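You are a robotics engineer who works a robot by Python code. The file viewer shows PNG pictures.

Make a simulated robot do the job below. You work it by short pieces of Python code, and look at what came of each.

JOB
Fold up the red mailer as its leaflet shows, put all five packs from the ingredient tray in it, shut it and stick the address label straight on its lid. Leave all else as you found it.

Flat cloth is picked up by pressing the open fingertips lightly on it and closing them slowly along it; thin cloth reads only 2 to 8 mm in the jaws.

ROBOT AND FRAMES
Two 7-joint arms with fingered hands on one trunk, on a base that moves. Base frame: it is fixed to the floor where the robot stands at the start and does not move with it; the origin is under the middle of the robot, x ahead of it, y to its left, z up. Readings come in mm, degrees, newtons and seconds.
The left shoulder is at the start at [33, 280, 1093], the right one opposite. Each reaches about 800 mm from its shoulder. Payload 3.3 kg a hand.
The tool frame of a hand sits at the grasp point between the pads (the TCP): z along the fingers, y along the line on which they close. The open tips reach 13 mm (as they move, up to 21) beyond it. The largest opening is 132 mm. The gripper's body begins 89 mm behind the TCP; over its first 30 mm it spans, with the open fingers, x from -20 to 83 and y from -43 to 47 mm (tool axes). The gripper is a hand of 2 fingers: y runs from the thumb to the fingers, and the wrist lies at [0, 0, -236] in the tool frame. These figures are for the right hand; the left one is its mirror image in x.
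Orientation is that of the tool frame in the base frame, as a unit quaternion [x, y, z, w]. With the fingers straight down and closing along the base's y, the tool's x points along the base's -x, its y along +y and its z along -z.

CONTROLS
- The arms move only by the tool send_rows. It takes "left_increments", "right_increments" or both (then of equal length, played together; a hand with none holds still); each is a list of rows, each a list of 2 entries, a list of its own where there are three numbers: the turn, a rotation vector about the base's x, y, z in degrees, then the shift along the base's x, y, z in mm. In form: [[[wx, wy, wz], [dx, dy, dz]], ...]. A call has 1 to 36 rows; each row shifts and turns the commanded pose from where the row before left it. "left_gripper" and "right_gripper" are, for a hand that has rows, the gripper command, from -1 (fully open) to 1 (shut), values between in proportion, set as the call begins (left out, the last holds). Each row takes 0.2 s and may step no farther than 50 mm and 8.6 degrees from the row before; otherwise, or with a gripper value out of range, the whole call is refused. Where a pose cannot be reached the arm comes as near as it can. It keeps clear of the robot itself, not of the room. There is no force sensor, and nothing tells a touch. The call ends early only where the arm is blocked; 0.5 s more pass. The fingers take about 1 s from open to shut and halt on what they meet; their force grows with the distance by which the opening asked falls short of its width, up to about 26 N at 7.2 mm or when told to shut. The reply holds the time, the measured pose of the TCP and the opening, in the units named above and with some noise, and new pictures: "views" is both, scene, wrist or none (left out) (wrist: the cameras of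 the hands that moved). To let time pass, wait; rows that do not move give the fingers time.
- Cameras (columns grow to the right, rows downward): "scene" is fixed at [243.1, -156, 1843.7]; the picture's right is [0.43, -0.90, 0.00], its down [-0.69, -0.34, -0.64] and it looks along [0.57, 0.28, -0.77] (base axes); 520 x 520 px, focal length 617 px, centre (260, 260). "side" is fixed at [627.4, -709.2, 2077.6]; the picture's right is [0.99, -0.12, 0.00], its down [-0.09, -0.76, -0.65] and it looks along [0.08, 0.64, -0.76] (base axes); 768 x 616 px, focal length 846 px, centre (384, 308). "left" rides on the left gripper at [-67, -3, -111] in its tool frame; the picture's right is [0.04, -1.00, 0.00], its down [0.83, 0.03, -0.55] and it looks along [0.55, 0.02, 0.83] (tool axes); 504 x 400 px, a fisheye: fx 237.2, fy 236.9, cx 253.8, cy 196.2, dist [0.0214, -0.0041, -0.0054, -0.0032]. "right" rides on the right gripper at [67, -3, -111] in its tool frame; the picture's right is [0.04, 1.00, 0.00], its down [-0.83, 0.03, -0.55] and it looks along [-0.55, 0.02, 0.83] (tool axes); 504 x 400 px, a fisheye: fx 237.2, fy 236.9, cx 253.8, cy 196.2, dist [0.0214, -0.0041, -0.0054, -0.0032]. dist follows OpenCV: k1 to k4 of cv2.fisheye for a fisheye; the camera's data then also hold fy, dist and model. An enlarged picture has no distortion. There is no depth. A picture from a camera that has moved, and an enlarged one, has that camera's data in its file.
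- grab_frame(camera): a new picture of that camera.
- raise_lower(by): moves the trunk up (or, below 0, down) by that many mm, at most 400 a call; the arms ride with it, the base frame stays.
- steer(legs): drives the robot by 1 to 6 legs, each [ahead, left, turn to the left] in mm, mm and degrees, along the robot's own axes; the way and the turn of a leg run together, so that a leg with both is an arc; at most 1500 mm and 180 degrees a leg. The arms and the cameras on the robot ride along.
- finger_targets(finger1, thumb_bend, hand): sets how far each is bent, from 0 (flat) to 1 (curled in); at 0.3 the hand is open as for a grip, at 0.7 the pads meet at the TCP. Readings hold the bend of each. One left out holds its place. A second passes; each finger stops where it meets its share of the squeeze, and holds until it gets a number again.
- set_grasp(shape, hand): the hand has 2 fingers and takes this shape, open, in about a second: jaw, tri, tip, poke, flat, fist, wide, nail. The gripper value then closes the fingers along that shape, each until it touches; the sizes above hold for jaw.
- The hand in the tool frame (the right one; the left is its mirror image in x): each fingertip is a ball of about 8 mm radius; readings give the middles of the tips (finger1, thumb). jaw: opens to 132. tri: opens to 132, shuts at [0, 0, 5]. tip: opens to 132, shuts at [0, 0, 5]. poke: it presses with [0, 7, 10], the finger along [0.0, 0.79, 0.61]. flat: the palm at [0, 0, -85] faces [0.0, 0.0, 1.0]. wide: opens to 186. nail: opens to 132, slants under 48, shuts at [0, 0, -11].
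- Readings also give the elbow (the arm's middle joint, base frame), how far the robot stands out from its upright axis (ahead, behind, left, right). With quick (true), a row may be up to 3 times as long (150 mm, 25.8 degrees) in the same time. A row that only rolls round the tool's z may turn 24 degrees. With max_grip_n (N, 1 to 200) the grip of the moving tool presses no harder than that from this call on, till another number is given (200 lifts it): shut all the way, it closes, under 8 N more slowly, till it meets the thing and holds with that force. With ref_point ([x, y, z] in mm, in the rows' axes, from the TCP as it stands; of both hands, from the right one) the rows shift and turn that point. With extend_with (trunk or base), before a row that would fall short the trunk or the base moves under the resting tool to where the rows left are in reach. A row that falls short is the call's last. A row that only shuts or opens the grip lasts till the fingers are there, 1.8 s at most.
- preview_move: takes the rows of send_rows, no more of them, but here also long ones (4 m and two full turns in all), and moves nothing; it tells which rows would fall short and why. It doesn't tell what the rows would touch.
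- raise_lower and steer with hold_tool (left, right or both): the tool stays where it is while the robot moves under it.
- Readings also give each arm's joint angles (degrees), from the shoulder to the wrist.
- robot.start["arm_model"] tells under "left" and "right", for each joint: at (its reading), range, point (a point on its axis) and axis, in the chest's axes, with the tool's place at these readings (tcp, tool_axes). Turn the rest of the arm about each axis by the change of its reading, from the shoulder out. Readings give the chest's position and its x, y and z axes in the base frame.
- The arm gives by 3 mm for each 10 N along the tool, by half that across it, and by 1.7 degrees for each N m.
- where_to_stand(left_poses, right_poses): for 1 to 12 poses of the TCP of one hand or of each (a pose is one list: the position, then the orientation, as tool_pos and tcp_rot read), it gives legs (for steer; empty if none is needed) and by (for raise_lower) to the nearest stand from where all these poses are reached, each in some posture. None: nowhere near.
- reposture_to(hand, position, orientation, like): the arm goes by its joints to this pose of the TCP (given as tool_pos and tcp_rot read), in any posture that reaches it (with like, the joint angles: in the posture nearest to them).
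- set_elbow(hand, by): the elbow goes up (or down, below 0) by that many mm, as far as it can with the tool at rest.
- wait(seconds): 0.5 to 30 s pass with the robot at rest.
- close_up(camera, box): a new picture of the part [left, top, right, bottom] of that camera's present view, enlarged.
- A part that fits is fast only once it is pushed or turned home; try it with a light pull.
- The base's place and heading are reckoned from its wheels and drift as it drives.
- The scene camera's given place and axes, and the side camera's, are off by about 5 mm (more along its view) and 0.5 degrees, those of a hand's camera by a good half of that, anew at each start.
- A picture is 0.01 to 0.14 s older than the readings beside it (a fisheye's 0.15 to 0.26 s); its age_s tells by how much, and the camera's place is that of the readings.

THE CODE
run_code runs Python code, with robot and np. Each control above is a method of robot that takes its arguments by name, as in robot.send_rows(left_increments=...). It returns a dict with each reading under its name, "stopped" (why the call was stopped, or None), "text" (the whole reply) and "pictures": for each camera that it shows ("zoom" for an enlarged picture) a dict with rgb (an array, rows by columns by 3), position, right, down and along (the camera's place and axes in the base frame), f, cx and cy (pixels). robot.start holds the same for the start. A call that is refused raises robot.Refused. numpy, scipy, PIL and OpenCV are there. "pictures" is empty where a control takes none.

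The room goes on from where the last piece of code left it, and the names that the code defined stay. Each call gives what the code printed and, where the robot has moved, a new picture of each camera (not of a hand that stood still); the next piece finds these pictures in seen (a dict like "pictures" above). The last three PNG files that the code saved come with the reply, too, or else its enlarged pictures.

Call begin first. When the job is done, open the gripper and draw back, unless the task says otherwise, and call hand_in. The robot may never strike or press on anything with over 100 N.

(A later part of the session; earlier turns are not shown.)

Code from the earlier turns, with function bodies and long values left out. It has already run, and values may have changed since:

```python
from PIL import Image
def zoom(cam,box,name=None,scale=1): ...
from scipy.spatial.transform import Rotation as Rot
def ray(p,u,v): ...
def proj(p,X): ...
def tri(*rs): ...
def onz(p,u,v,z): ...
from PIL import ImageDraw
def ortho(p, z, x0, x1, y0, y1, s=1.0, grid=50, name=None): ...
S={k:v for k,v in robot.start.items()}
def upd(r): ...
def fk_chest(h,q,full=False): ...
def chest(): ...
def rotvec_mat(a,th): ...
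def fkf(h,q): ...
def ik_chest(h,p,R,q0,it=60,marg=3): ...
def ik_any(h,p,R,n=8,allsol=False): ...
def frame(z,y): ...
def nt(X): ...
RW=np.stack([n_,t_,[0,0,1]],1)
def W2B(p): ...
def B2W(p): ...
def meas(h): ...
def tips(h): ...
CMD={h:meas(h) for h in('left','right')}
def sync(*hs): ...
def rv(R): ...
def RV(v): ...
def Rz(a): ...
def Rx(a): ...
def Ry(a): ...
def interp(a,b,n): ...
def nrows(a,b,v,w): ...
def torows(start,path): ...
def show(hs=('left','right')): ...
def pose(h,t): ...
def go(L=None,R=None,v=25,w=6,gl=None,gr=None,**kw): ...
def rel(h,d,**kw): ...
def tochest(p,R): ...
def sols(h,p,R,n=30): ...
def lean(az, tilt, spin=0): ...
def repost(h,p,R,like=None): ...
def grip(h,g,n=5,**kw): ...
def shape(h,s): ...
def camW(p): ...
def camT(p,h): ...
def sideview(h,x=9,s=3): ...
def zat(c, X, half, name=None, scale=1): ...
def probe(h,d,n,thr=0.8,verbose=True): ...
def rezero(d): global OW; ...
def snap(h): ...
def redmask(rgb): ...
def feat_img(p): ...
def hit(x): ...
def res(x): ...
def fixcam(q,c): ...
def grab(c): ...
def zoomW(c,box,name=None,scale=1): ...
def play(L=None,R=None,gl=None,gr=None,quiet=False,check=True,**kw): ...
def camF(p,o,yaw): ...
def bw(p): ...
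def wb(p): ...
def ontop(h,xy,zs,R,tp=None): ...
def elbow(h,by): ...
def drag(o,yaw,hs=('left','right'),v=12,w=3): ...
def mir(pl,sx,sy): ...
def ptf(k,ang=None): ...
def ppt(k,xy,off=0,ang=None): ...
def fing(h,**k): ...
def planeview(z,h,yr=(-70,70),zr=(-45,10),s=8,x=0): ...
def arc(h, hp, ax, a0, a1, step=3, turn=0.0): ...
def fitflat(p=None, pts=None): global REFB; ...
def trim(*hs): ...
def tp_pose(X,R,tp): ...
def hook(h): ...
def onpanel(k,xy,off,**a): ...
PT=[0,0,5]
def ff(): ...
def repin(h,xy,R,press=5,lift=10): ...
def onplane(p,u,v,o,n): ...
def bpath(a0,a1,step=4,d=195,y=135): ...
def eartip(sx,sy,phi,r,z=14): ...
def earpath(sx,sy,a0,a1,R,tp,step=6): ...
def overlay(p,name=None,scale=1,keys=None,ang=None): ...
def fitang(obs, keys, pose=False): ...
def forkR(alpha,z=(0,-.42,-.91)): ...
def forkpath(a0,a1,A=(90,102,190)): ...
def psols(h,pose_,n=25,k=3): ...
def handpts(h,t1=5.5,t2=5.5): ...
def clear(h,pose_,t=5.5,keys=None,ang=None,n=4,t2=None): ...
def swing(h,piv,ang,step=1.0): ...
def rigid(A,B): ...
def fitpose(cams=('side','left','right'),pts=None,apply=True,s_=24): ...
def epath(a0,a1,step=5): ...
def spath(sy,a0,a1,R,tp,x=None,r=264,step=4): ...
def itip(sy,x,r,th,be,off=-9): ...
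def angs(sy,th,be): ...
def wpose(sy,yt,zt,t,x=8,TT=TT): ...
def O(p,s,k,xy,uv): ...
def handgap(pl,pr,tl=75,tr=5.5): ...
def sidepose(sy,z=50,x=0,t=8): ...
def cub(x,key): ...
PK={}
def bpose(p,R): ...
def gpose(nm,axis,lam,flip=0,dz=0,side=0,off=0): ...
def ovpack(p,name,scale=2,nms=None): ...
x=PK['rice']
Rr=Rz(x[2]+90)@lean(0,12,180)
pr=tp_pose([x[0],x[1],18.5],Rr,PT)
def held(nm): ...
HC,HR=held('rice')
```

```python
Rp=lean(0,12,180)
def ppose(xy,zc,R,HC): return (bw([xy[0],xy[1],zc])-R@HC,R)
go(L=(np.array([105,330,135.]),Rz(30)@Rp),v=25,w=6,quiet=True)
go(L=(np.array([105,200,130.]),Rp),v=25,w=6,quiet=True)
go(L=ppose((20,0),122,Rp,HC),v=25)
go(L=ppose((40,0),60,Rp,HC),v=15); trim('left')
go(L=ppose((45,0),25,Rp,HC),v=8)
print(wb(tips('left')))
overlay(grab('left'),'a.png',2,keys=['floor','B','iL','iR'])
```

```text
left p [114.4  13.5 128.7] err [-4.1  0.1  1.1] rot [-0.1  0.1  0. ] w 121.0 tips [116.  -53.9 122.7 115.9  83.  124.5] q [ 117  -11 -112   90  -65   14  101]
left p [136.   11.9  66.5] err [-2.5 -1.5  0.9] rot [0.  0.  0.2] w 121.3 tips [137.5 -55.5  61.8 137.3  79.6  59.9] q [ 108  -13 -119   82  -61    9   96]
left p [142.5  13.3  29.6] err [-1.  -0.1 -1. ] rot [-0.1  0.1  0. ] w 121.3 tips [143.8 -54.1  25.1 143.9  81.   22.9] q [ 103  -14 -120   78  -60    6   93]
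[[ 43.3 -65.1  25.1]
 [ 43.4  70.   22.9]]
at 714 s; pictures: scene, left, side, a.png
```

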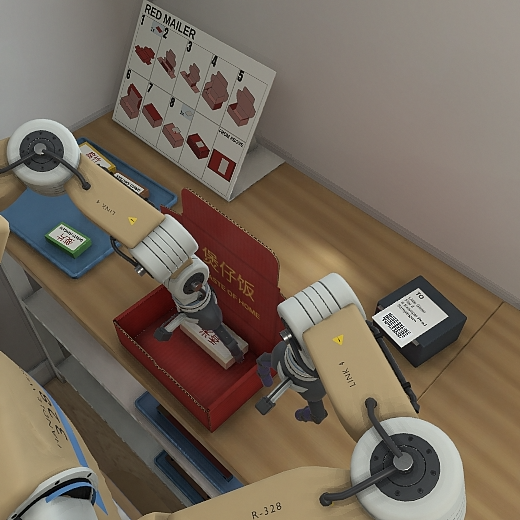

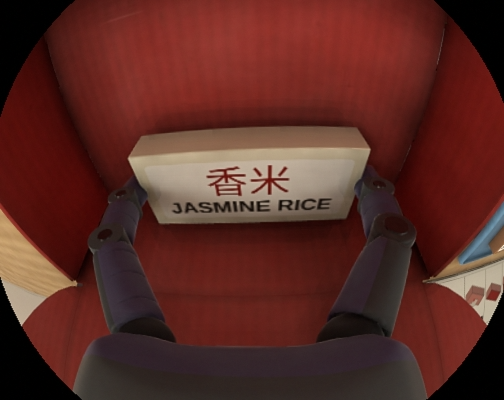

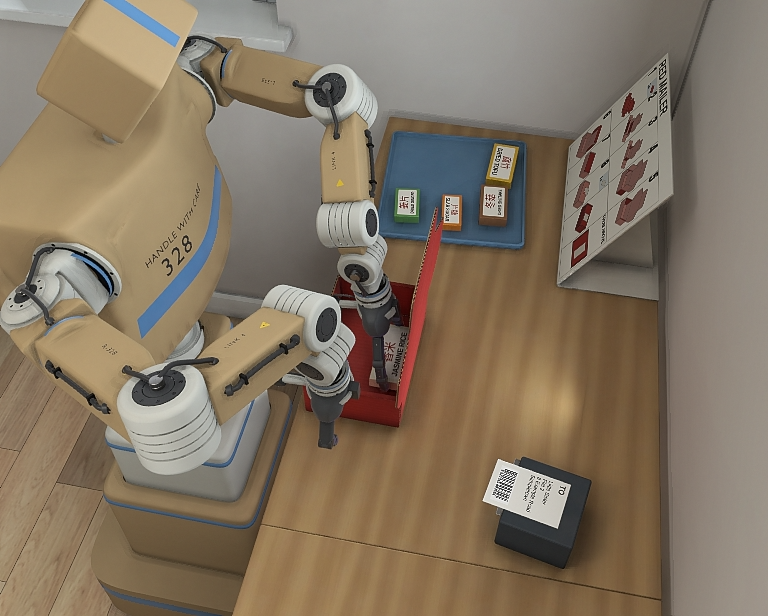

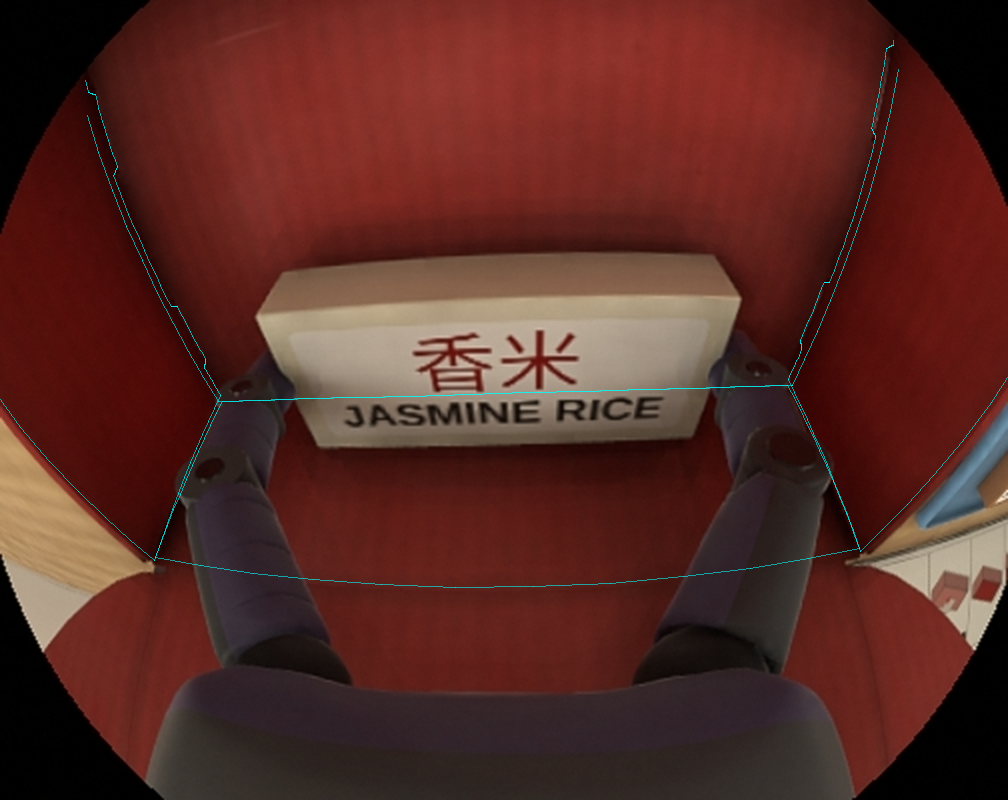

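```python
go(L=CMD['left'][0]+[3,-1,-12],v=4); print(wb(tips('left')))
fing('left',finger1=0.25,thumb_bend=0.25)
go(L=CMD['left'][0]+[-10,0,40],v=15,quiet=True)
go(L=(np.array([110,11,135.]),Rp),v=25,quiet=True)
overlay(grab('left'),'a.png',2,keys=['floor','B','iL','iR'])
go(L=(np.array([105,250,135.]),Rp),v=30,gl=-1,quiet=True)
x=PK['shii']; Rs=Rz(x[2])@lean(0,27,180); ps=tp_pose([x[0],x[1],18.5],Rs,PT)
pth=interp(CMD['left'],(ps[0]+[-60,0,100],Rs),10)+interp((ps[0]+[-60,0,100],Rs),(ps[0]+[0,0,40],Rs),5)+[ps]
print(robot.preview_move(left_increments=torows(CMD['left'],pth))['text'])
psols('left',ps)
```

```text
left p [145.6  12.   19.8] err [-0.9 -0.4  1.2] rot [ 0.1  0.  -0.1] w 121.3 tips [146.8 -55.4  15.1 147.1  79.7  13.2] q [ 101  -15 -122   75  -59    6   92]
[[ 46.3 -66.4  15.1]
 [ 46.6  68.7  13.2]]
{'finger1': 0.25, 'thumb_bend': 0.25} [[-0.9, 80.0, 2.9], [0.1, -79.6, 1.8]] [0.25, 0.23]
every row is in reach
left fingertips at the last pose, as now bent (base frame): [[991.0, 481.0, 880.0], [1025.0, 626.0, 879.0]]
[(26, [39, 3, 18, 77, 41, -86, -145], [-55, 308, 167]), (23, [38, 15, 25, 71, -61, -82, -53], [-67, 370, 173]), (23, [68, 51, -69, 72, -61, -23, 14], [-62, 492, 309])]
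at 722 s; pictures: scene, left, side, a.png
```

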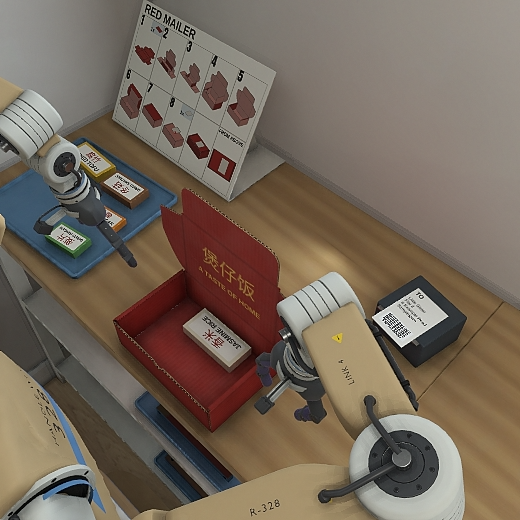

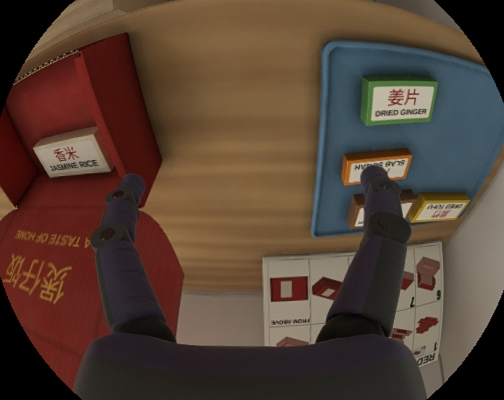

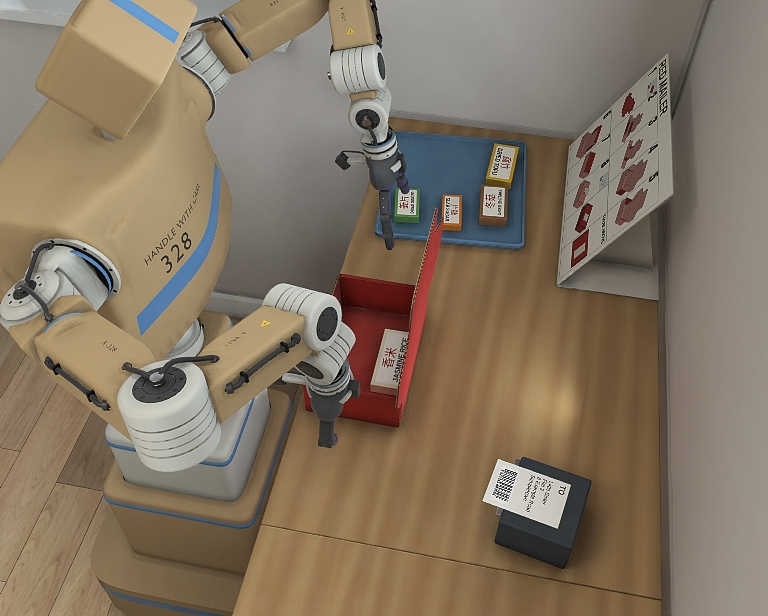

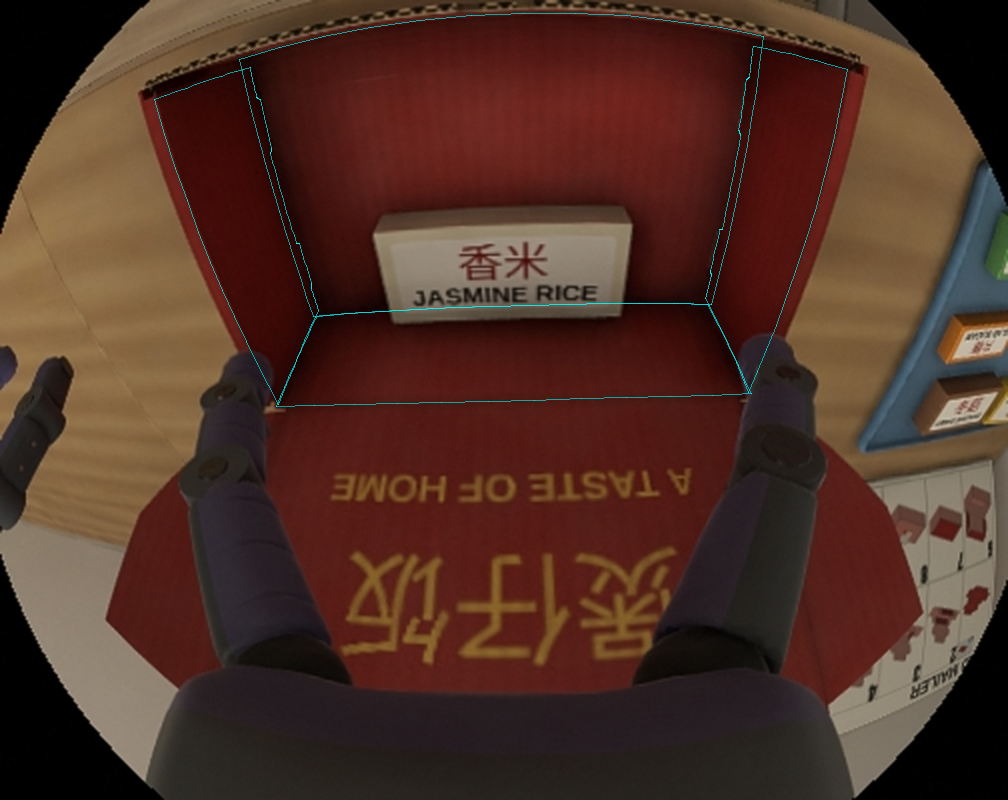

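```python
ps=tp_pose(np.array([x[0],x[1],19.5])+Rz(x[2])@np.array([0,-15.5,0]),Rs,PT)
go(L=(ps[0]+[-60,0,100],Rs),v=25,quiet=True)
go(L=(ps[0]+[0,0,40],Rs),v=20); trim('left'); go(L=(ps[0]+[0,0,20],Rs),v=6)
print((tips('left')-[x[0],x[1],0])@Rz(x[2]))
ovpack(grab('left'),'a.png',nms=['shii','tofu','sugar','ginger'])
```

```text
left p [266.  424.2  65. ] err [-2.4 -0.7  1. ] rot [-0.2  0.2 -0.1] w 131.3 tips [275.2 350.7  60.4 262.2 499.3  59.5] q [ 104   49 -122   83  -48   -6   39]
left p [270.3 427.1  43.3] err [ 1.9  2.2 -0.7] rot [-0.1 -0.  -0.2] w 131.3 tips [279.4 353.6  38.6 266.6 502.2  37.8] q [ 100   48 -122   81  -44   -7   38]
[[  2.5 -87.5  38.6]
 [  2.8  61.7  37.8]]
at 728 s; pictures: scene, left, side, a.png
```

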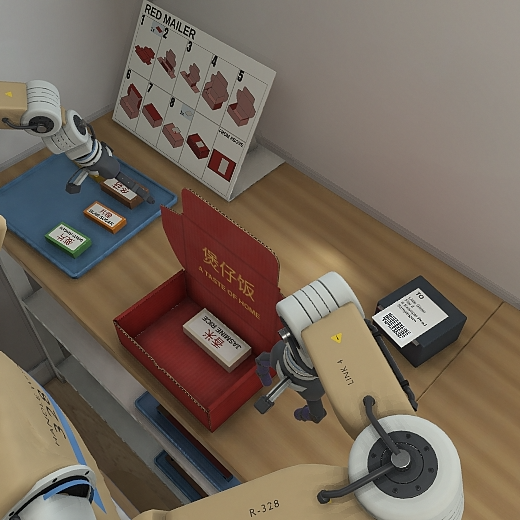

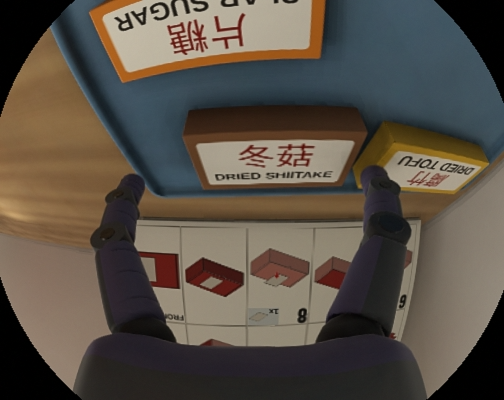

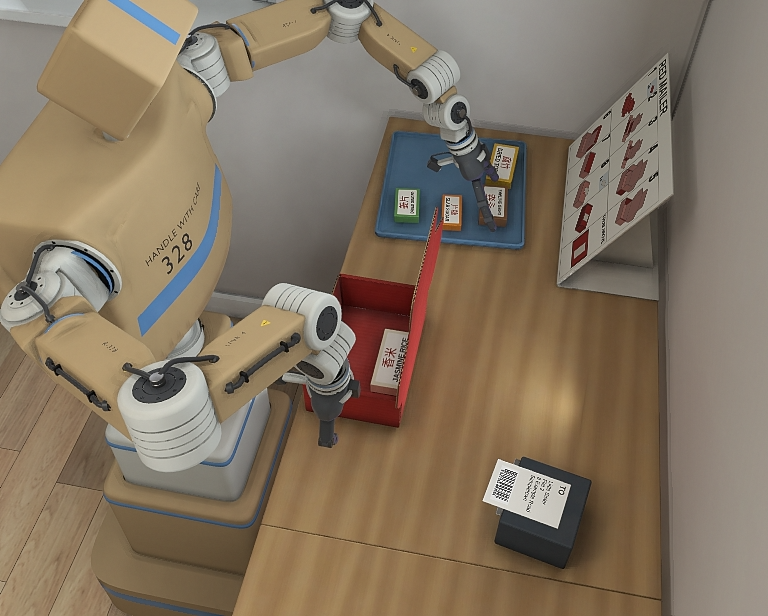

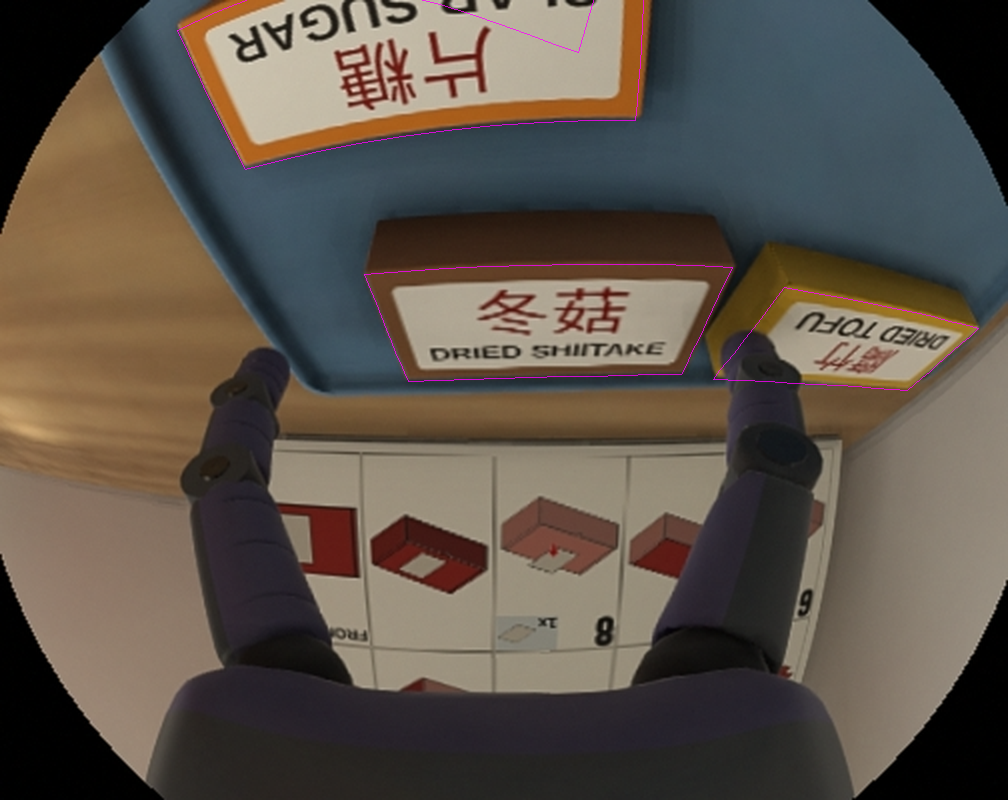

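```python
trim('left')
go(L=CMD['left'][0]+[-2.2,-2.6,-8],v=3); print((tips('left')-[x[0],x[1],0])@Rz(x[2]))
go(L=CMD['left'][0]+[0,0,-11],v=4); print((tips('left')-[x[0],x[1],0])@Rz(x[2]))
grip('left',1,8,max_grip_n=12); print((tips('left')-[x[0],x[1],0])@Rz(x[2]))
def held(nm):
    p,R=meas('left'); x=PK[nm]; c=np.array([x[0],x[1],(x[5]+x[6])/2]); hc=R.T@(c-p); hc[1]=np.mean(np.array(S['left_fingertips'])[:,1]); return hc
HC=held('shii'); print(HC)
go(L=CMD['left'][0]+[0,0,25],v=8,quiet=True); go(L=CMD['left'][0]+[-40,0,85],v=20)
```

```text
left p [267.7 423.1  34.9] err [-0.4 -1.4 -0.4] rot [-0.1 -0.  -0.2] w 131.3 tips [276.8 349.6  30.2 264.1 498.2  29.4] q [  99   48 -122   81  -44   -8   38]
[[ -0.4 -91.3  30.2]
 [ -0.1  57.9  29.4]]
left p [267.1 422.7  24.9] err [-1.  -1.8  0.6] rot [-0.1 -0.  -0.2] w 131.3 tips [276.2 349.2  20.2 263.5 497.8  19.4] q [  97   48 -122   80  -42   -8   38]
[[ -1.1 -91.6  20.2]
 [ -0.8  57.6  19.4]]
left p [267.1 422.7  25.1] err [-1.  -1.8  0.8] rot [-0.1 -0.  -0.2] w 91.4 tips [273.8 370.5  21.  263.7 479.3  20.5] q [  97   48 -122   80  -42   -8   38]
[[ -1.6 -70.1  21. ]
 [ -2.1  39.1  20.5]]
[-0.4 -2.1  8.8]
left p [226.6 423.2 133.6] err [-1.5 -1.2 -0.7] rot [-0.3 -0.1  0. ] w 91.4 tips [233.4 371.1 129.6 223.  479.8 128.8] q [ 114   57 -118   98  -60   -8   44]
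at 736 s; pictures: scene, left, side
```

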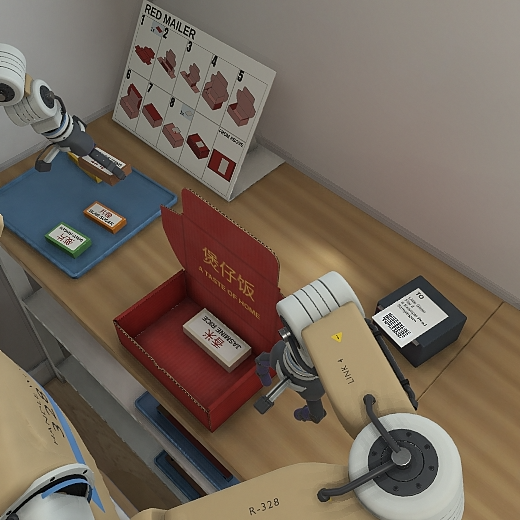

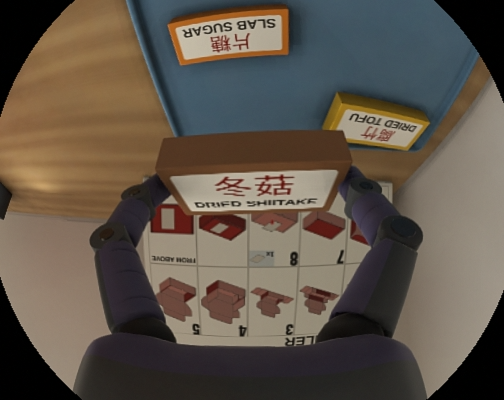

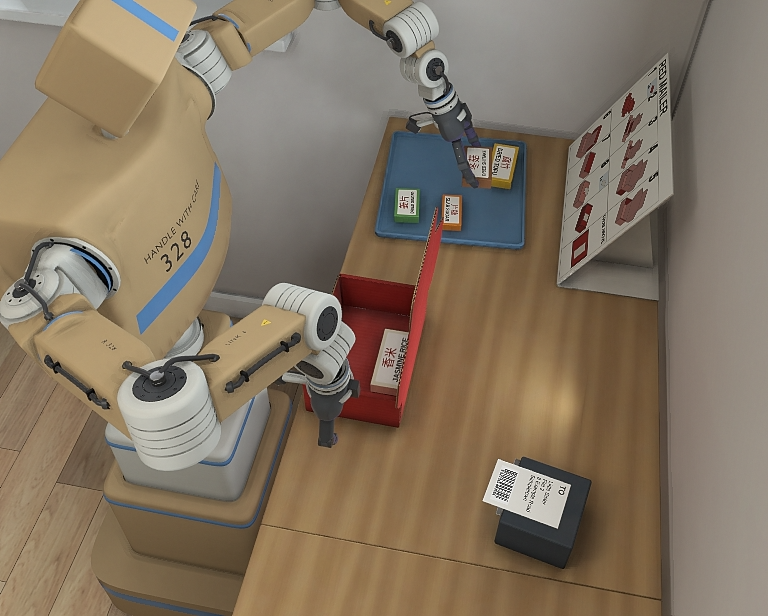

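```python
Rq=lean(0,26,180)
pp=ppose((-12,0),12.2,Rq,HC); print(clear('left',pp,58))
go(L=(np.array([130,300,140.]),Rp),v=25,quiet=True)
go(L=(np.array([105,200,138.]),Rp),v=25,quiet=True)
go(L=ppose((-8,0),125,Rp,HC),v=25,quiet=True)
go(L=ppose((-14,0),50,Rq,HC),v=15); trim('left')
go(L=ppose((-13,0),30,Rq,HC),v=8)
print(wb(meas('left')[0]+meas('left')[1]@HC))
overlay(grab('left'),'a.png',2,keys=['floor','B','iL','iR'])
```

```text
[(5.7, 'floor', 'thtip'), (22.0, 'F', 'palm'), (41.9, 'iR', 'f10'), (43.2, 'eFR', 'f10')]
left p [84.   8.  57.3] err [ 1.1 -0.9 -0.8] rot [ 0.1 -0.1  0. ] w 91.4 tips [ 86.3 -44.5  53.   85.3  64.7  52.8] q [ 102  -17 -111  102  -77  -17  119]
left p [82.3  7.1 37.2] err [-1.6 -1.8 -0.9] rot [ 0.2 -0.1  0.2] w 91.4 tips [ 84.7 -45.4  32.8  83.5  63.8  32.8] q [  98  -17 -112  100  -77  -21  118]
[-14.6  -1.8  29.1]
at 745 s; pictures: scene, left, side, a.png
```

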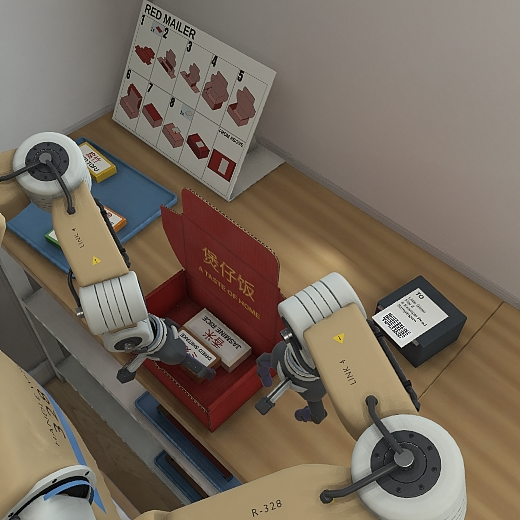

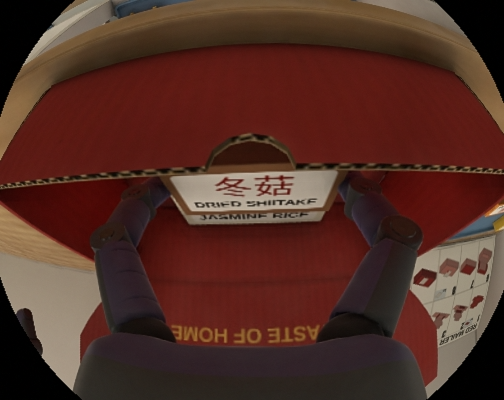

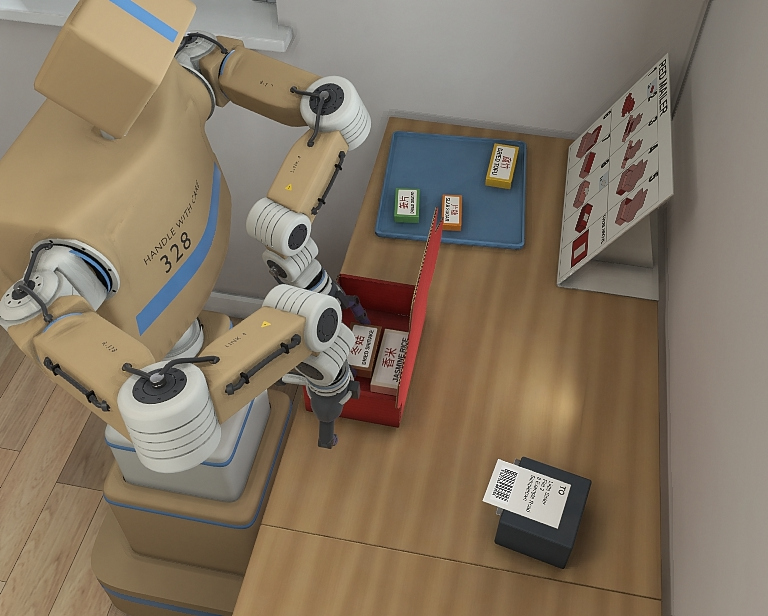

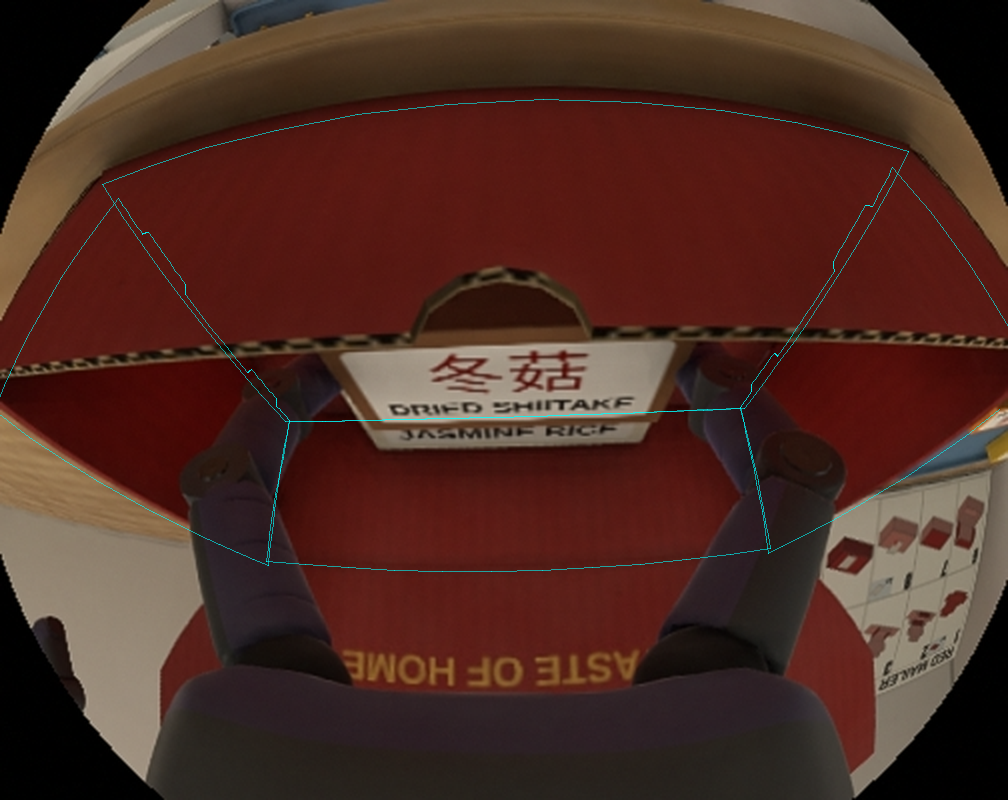

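```python
trim('left')
go(L=CMD['left'][0]+[1,2,-13],v=4); print(wb(meas('left')[0]+meas('left')[1]@HC))
go(L=CMD['left'][0]+[3.5,0,-4],v=2); print(wb(meas('left')[0]+meas('left')[1]@HC))
grip('left',-1,5,quiet=True)
go(L=CMD['left'][0]+[0,0,30],v=15,quiet=True)
go(L=(np.array([100,11,138.]),Rp),v=25,quiet=True)
overlay(grab('left'),'a.png',2,keys=['floor','B','iL','iR'])
go(L=(np.array([105,250,138.]),Rp),v=30,quiet=True)
go(L=(np.array([170,450,135.]),lean(0,20,180)),v=30)
x=PK['tofu']
for lam in (30,35,40):
    Rt=Rz(x[2])@lean(0,lam,180); pt=tp_pose([x[0],x[1],18],Rt,PT)
    pth=interp(CMD['left'],(pt[0]+[0,0,40],Rt),10)+[pt]
    print(lam,robot.preview_move(left_increments=torows(CMD['left'],pth))['text'][:330])
    psols('left',pt)
```

```text
left p [83.5 11.9 24.6] err [0.2 2.8 0.4] rot [ 0.2 -0.1  0.1] w 90.0 tips [ 85.8 -40.6  20.2  84.8  68.6  20.2] q [  96  -17 -114   99  -76  -22  117]
[-13.4   3.   16.5]
left p [87.4 11.2 22. ] err [0.6 2.1 1.8] rot [ 0.1 -0.1  0.1] w 89.6 tips [ 90.5 -41.6  18.2  88.6  67.9  17.5] q [  96  -17 -115   98  -75  -23  116]
[-9.5  2.3 13.9]
left p [171.5 451.  134.6] err [ 1.5  1.  -0.4] rot [ 0.1  0.2 -0.3] w 131.2 tips [172.7 376.8 129.3 172.5 526.2 130.5] q [ 123   63 -124  101  -66    1   36]
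30 every row is in reach
left fingertips at the last pose, as now bent (base frame): [[1028.0, 605.0, 880.0], [1079.0, 745.0, 880.0]]
[(37, [46, 20, 43, 54, -21, -78, -118], [-51, 401, 204]), (34, [47, 32, 29, 42, -50, -66, -83], [-65, 447, 227]), (33, [74, 53, -79, 42, -51, 3, -15], [-66, 500, 324])]
35 every row is in reach
left fingertips at the last pose, as now bent (base frame): [[1028.0, 605.0, 880.0], [1078.0, 745.0, 880.0]]
[(37, [84, 60, -110, 57, -30, 10, 5], [-87, 520, 346]), (37, [65, 58, -68, 51, -47, -1, -16], [-94, 517, 309]), (37, [64, 58, -67, 51, -47, -1, -16], [-94, 517, 308])]
40 every row is in reach
left fingertips at the last pose, as now bent (base frame): [[1028.0, 605.0, 880.0], [1079.0, 745.0, 880.0]]
[(42, [41, 19, 52, 59, -40, -70, -107], [-71, 399, 182]), (37, [47, 58, -41, 56, -47, -9, -26], [-118, 521, 276]), (32, [43, 55, -26, 54, -52, -15, -34], [-117, 513, 261])]
at 757 s; pictures: scene, left, side, a.png
```

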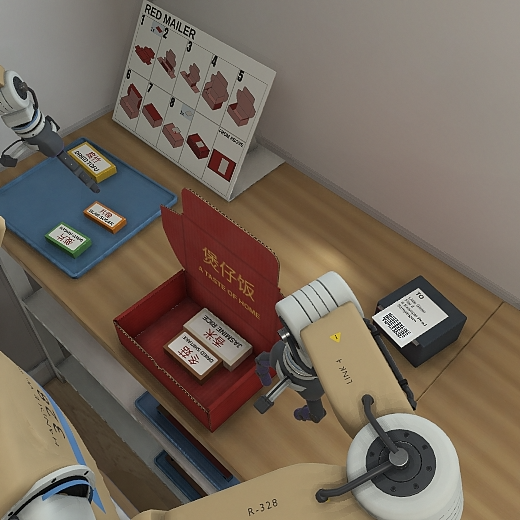

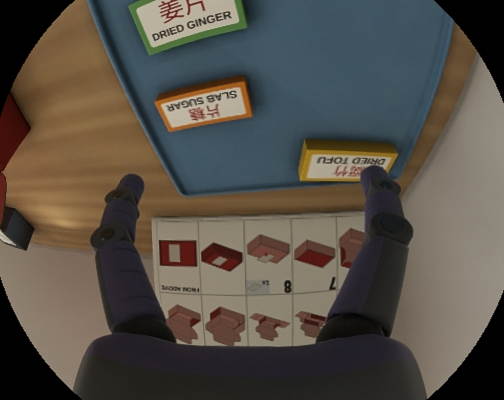

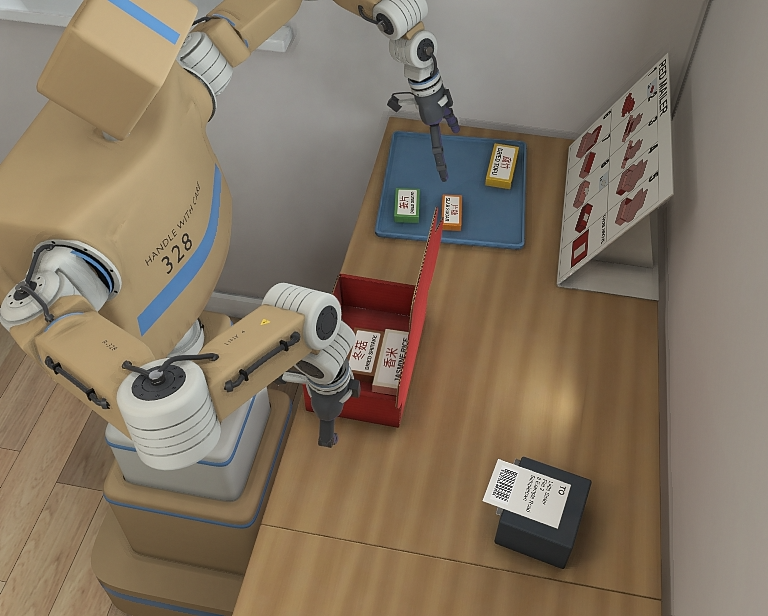

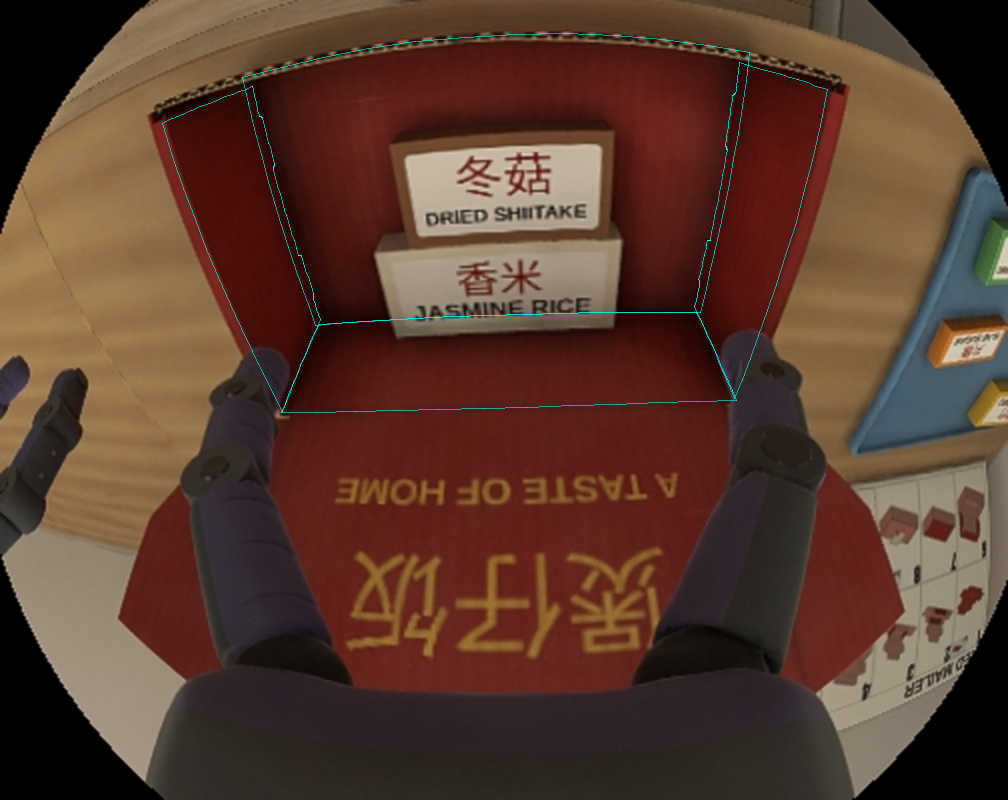

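```python
Rt=Rz(x[2])@lean(0,31,180); pt=tp_pose(np.array([x[0],x[1]-3,18]),Rt,PT)
go(L=(pt[0]+[-10,0,45],Rt),v=20); trim('left'); go(L=(pt[0]+[0,0,22],Rt),v=6)
print((tips('left')-[x[0],x[1],0])@Rz(x[2]))
ovpack(grab('left'),'a.png',nms=['tofu','sugar'])
zat('side',np.array([x[0],x[1]+30,20]),45,'b.png',1)
```

```text
left p [259.4 567.9  67.4] err [-1.1  2.4  0.1] rot [-0.1  0.  -0. ] w 131.2 tips [259.6 493.7  62.7 263.2 643.   63.3] q [ 102   61 -125   64  -37   12   11]
left p [273.2 564.4  44. ] err [ 2.7 -1.2 -0.3] rot [-0.1  0.  -0. ] w 131.2 tips [273.4 490.1  39.3 277.  639.5  39.9] q [  96   56 -124   58  -33   14   12]
[[  2.7 -78.3  39.3]
 [  1.7  71.1  39.9]]
at 761 s; pictures: scene, left, side, a.png, b.png
```

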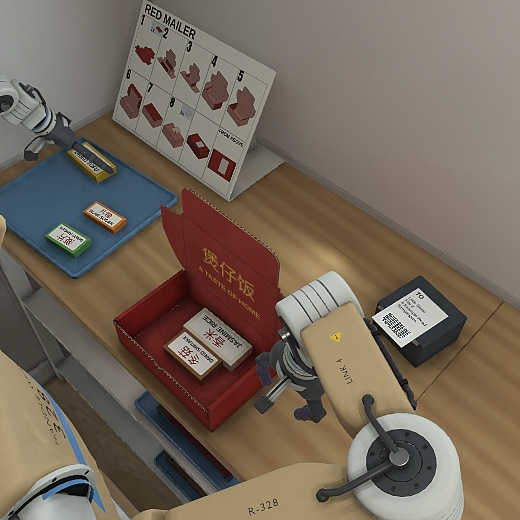

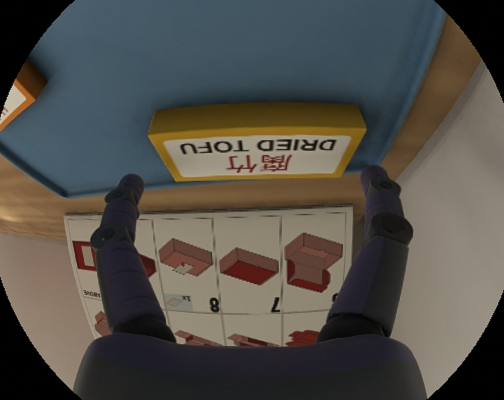

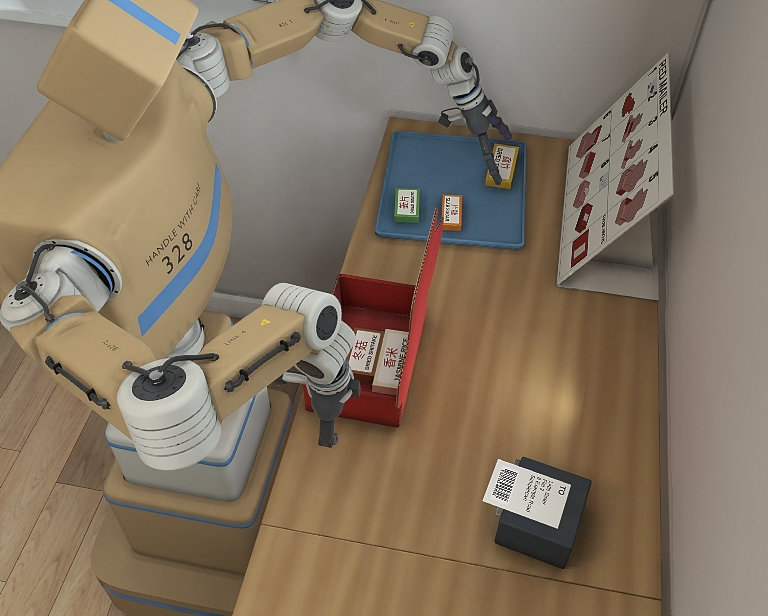

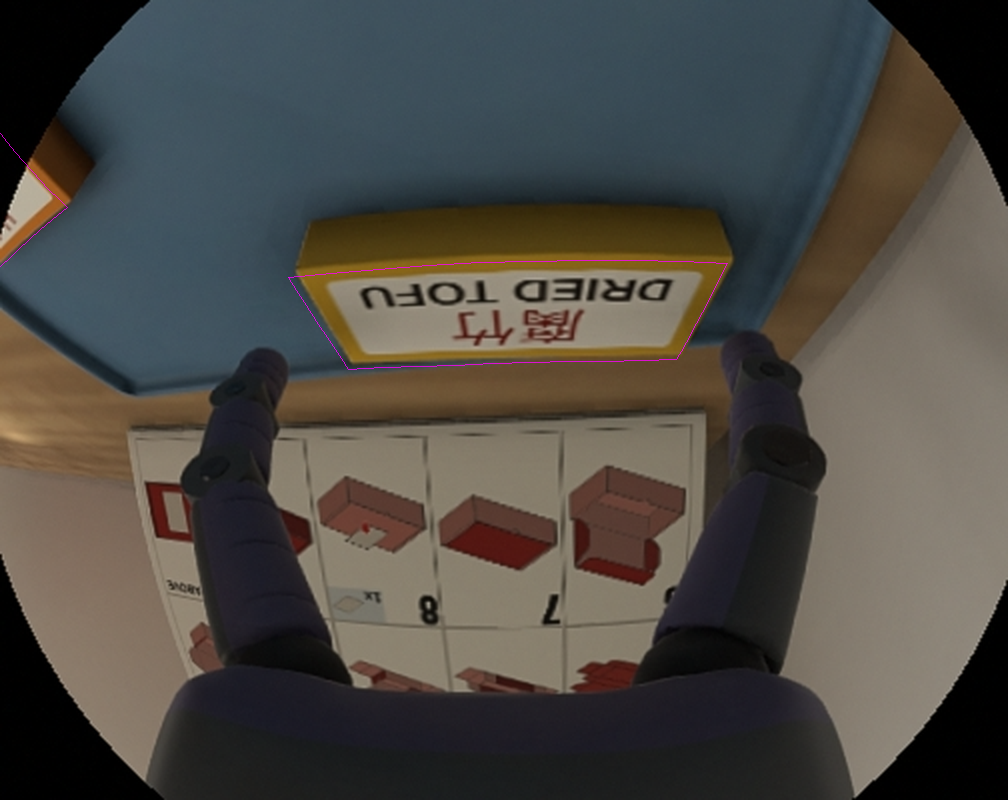

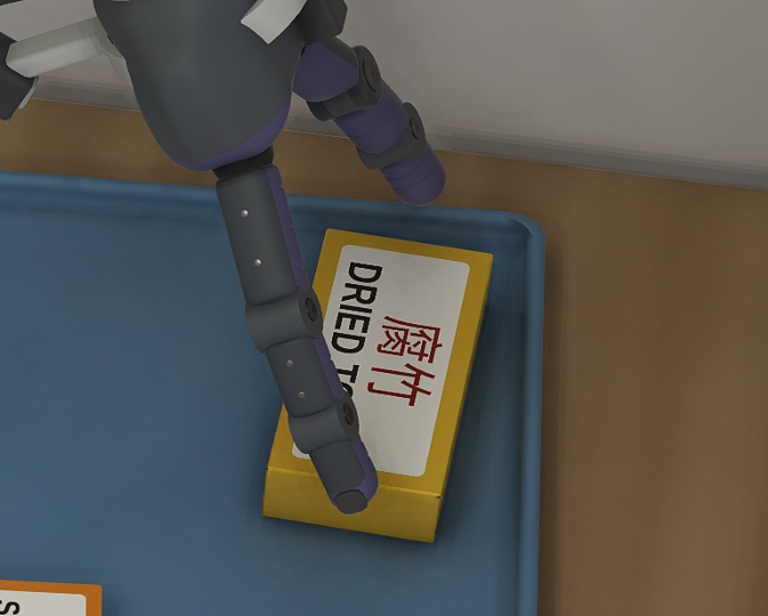

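```python
trim('left')
go(L=CMD['left'][0]+[-2.5,1.5,-10],v=4,quiet=True); print((tips('left')-[x[0],x[1],0])@Rz(x[2]))
go(L=CMD['left'][0]+[0,0,-11],v=4,quiet=True); print((tips('left')-[x[0],x[1],0])@Rz(x[2]))
grip('left',1,7,max_grip_n=12); print((tips('left')-[x[0],x[1],0])@Rz(x[2]))
HC=held('tofu'); print(HC)
go(L=CMD['left'][0]+[-3,-3,25],v=8,quiet=True); go(L=CMD['left'][0]+[-50,-60,85],v=20)
Image.fromarray(grab('left')['rgb']).save('b.png')
assert 105<S['left_width']<125
Rq=lean(0,30,180); pp=ppose((46,0),32,Rq,HC); print(clear('left',pp,68))
go(L=(np.array([130,300,140.]),Rp),v=25,quiet=True)
go(L=(np.array([105,200,138.]),Rp),v=25,quiet=True)
go(L=ppose((20,0),125,lean(0,18,180),HC),v=25,quiet=True)
go(L=ppose((42,0),62,Rq,HC),v=15); trim('left')
go(L=ppose((45,0),42,Rq,HC),v=8)
print(wb(meas('left')[0]+meas('left')[1]@HC))
```

```text
[[  0.1 -75.9  31.4]
 [ -0.9  73.5  32. ]]
[[ -1.9 -75.   19.5]
 [ -2.8  74.4  19.8]]
left p [268.7 567.9  24.4] err [-2.   2.1  1.4] rot [-0.1 -0.1  0. ] w 113.4 tips [269.2 504.8  19.4 273.5 633.4  19.8] q [  92   56 -124   56  -30   14   12]
[[ -2.  -63.8  19.4]
 [ -1.7  64.9  19.8]]
[-0.4 -1.2  9.2]
left p [217.4 504.5 135.1] err [-0.3  1.7  2.1] rot [ 0.  -0.1  0.1] w 113.4 tips [218.4 441.1 131.5 222.  570.  130.6] q [ 115   71 -118   92  -55   -3   19]
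[(8.0, 'F', 'cam'), (25.7, 'floor', 'f1tip'), (27.1, 'B', 'thtip'), (36.6, 'iR', 'f10')]
left p [137.9   5.2  71.7] err [-0.3 -4.5  1.5] rot [0.1 0.1 0.1] w 113.5 tips [141.  -58.3  66.6 140.4  70.8  67.2] q [ 107  -17 -116   95  -69  -15  112]
left p [140.4  14.8  49.7] err [-0.8  5.  -0.5] rot [-0.   0.1  0.1] w 113.5 tips [143.5 -48.7  44.8 143.   80.4  45.1] q [ 104  -16 -119   94  -67  -18  111]
[44.2  5.  41.5]
at 777 s; pictures: scene, left, side, b.png
```

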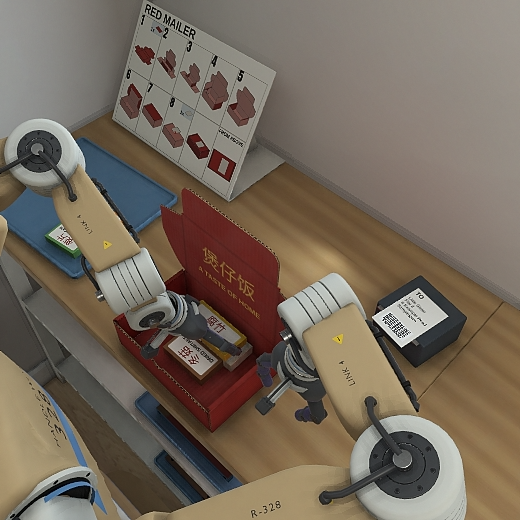

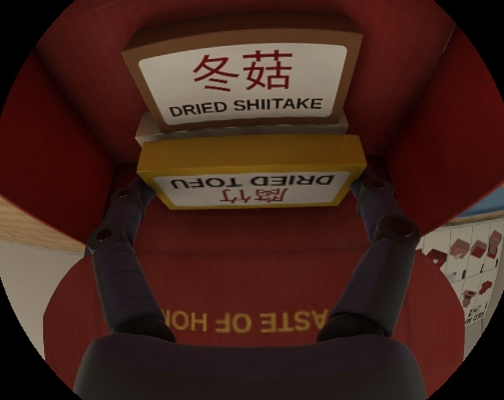

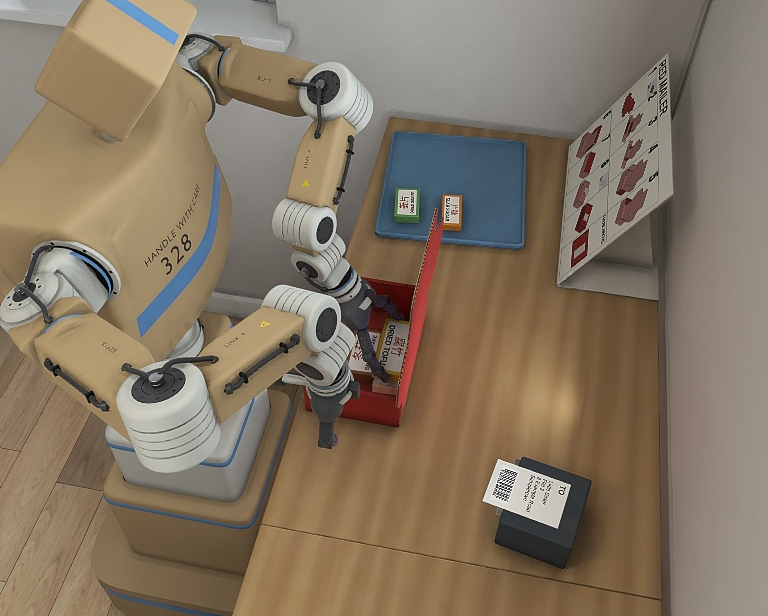

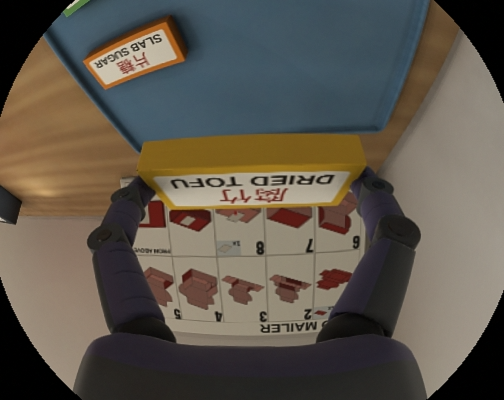

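```python
go(L=CMD['left'][0]+[2,-1.5,-10],v=4); print(wb(meas('left')[0]+meas('left')[1]@HC))
grip('left',-1,5,quiet=True)
go(L=CMD['left'][0]+[-5,0,30],v=15,quiet=True)
go(L=(np.array([105,11,140.]),Rp),v=25,quiet=True)
overlay(grab('left'),'b.png',1.5,keys=['floor','B','iL','iR'])
go(L=(np.array([105,250,138.]),Rp),v=30,quiet=True)
x=PK['ginger']; Rg=Rz(x[2])@lean(0,10,180); pg=tp_pose([x[0],x[1],17],Rg,PT)
go(L=(pg[0]+[0,0,90],Rg),v=25,gl=-0.7,quiet=True)
go(L=(pg[0]+[0,0,25],Rg),v=15)
print((tips('left')-[x[0],x[1],0])@Rz(x[2]))
ovpack(grab('left'),'a.png',nms=['ginger','sugar'])
```

```text
left p [143.2  14.1  40.9] err [-0.   5.9  0.7] rot [ 0.1 -0.   0.1] w 113.1 tips [146.  -50.   37.4 145.7  79.7  36.4] q [ 101  -15 -117   92  -69  -21  108]
[47.   4.4 32.7]
left p [ 93.4 411.2  48.2] err [-0.9  5.1  1.3] rot [-0.2 -0.2 -0.2] w 111.7 tips [103.1 348.1  44.5  84.7 475.8  42.7] q [ 111   62 -124  114  -66   -7   57]
[[ -1.  -58.7  44.5]
 [  0.4  70.4  42.7]]
at 789 s; pictures: scene, left, side, b.png, a.png
```

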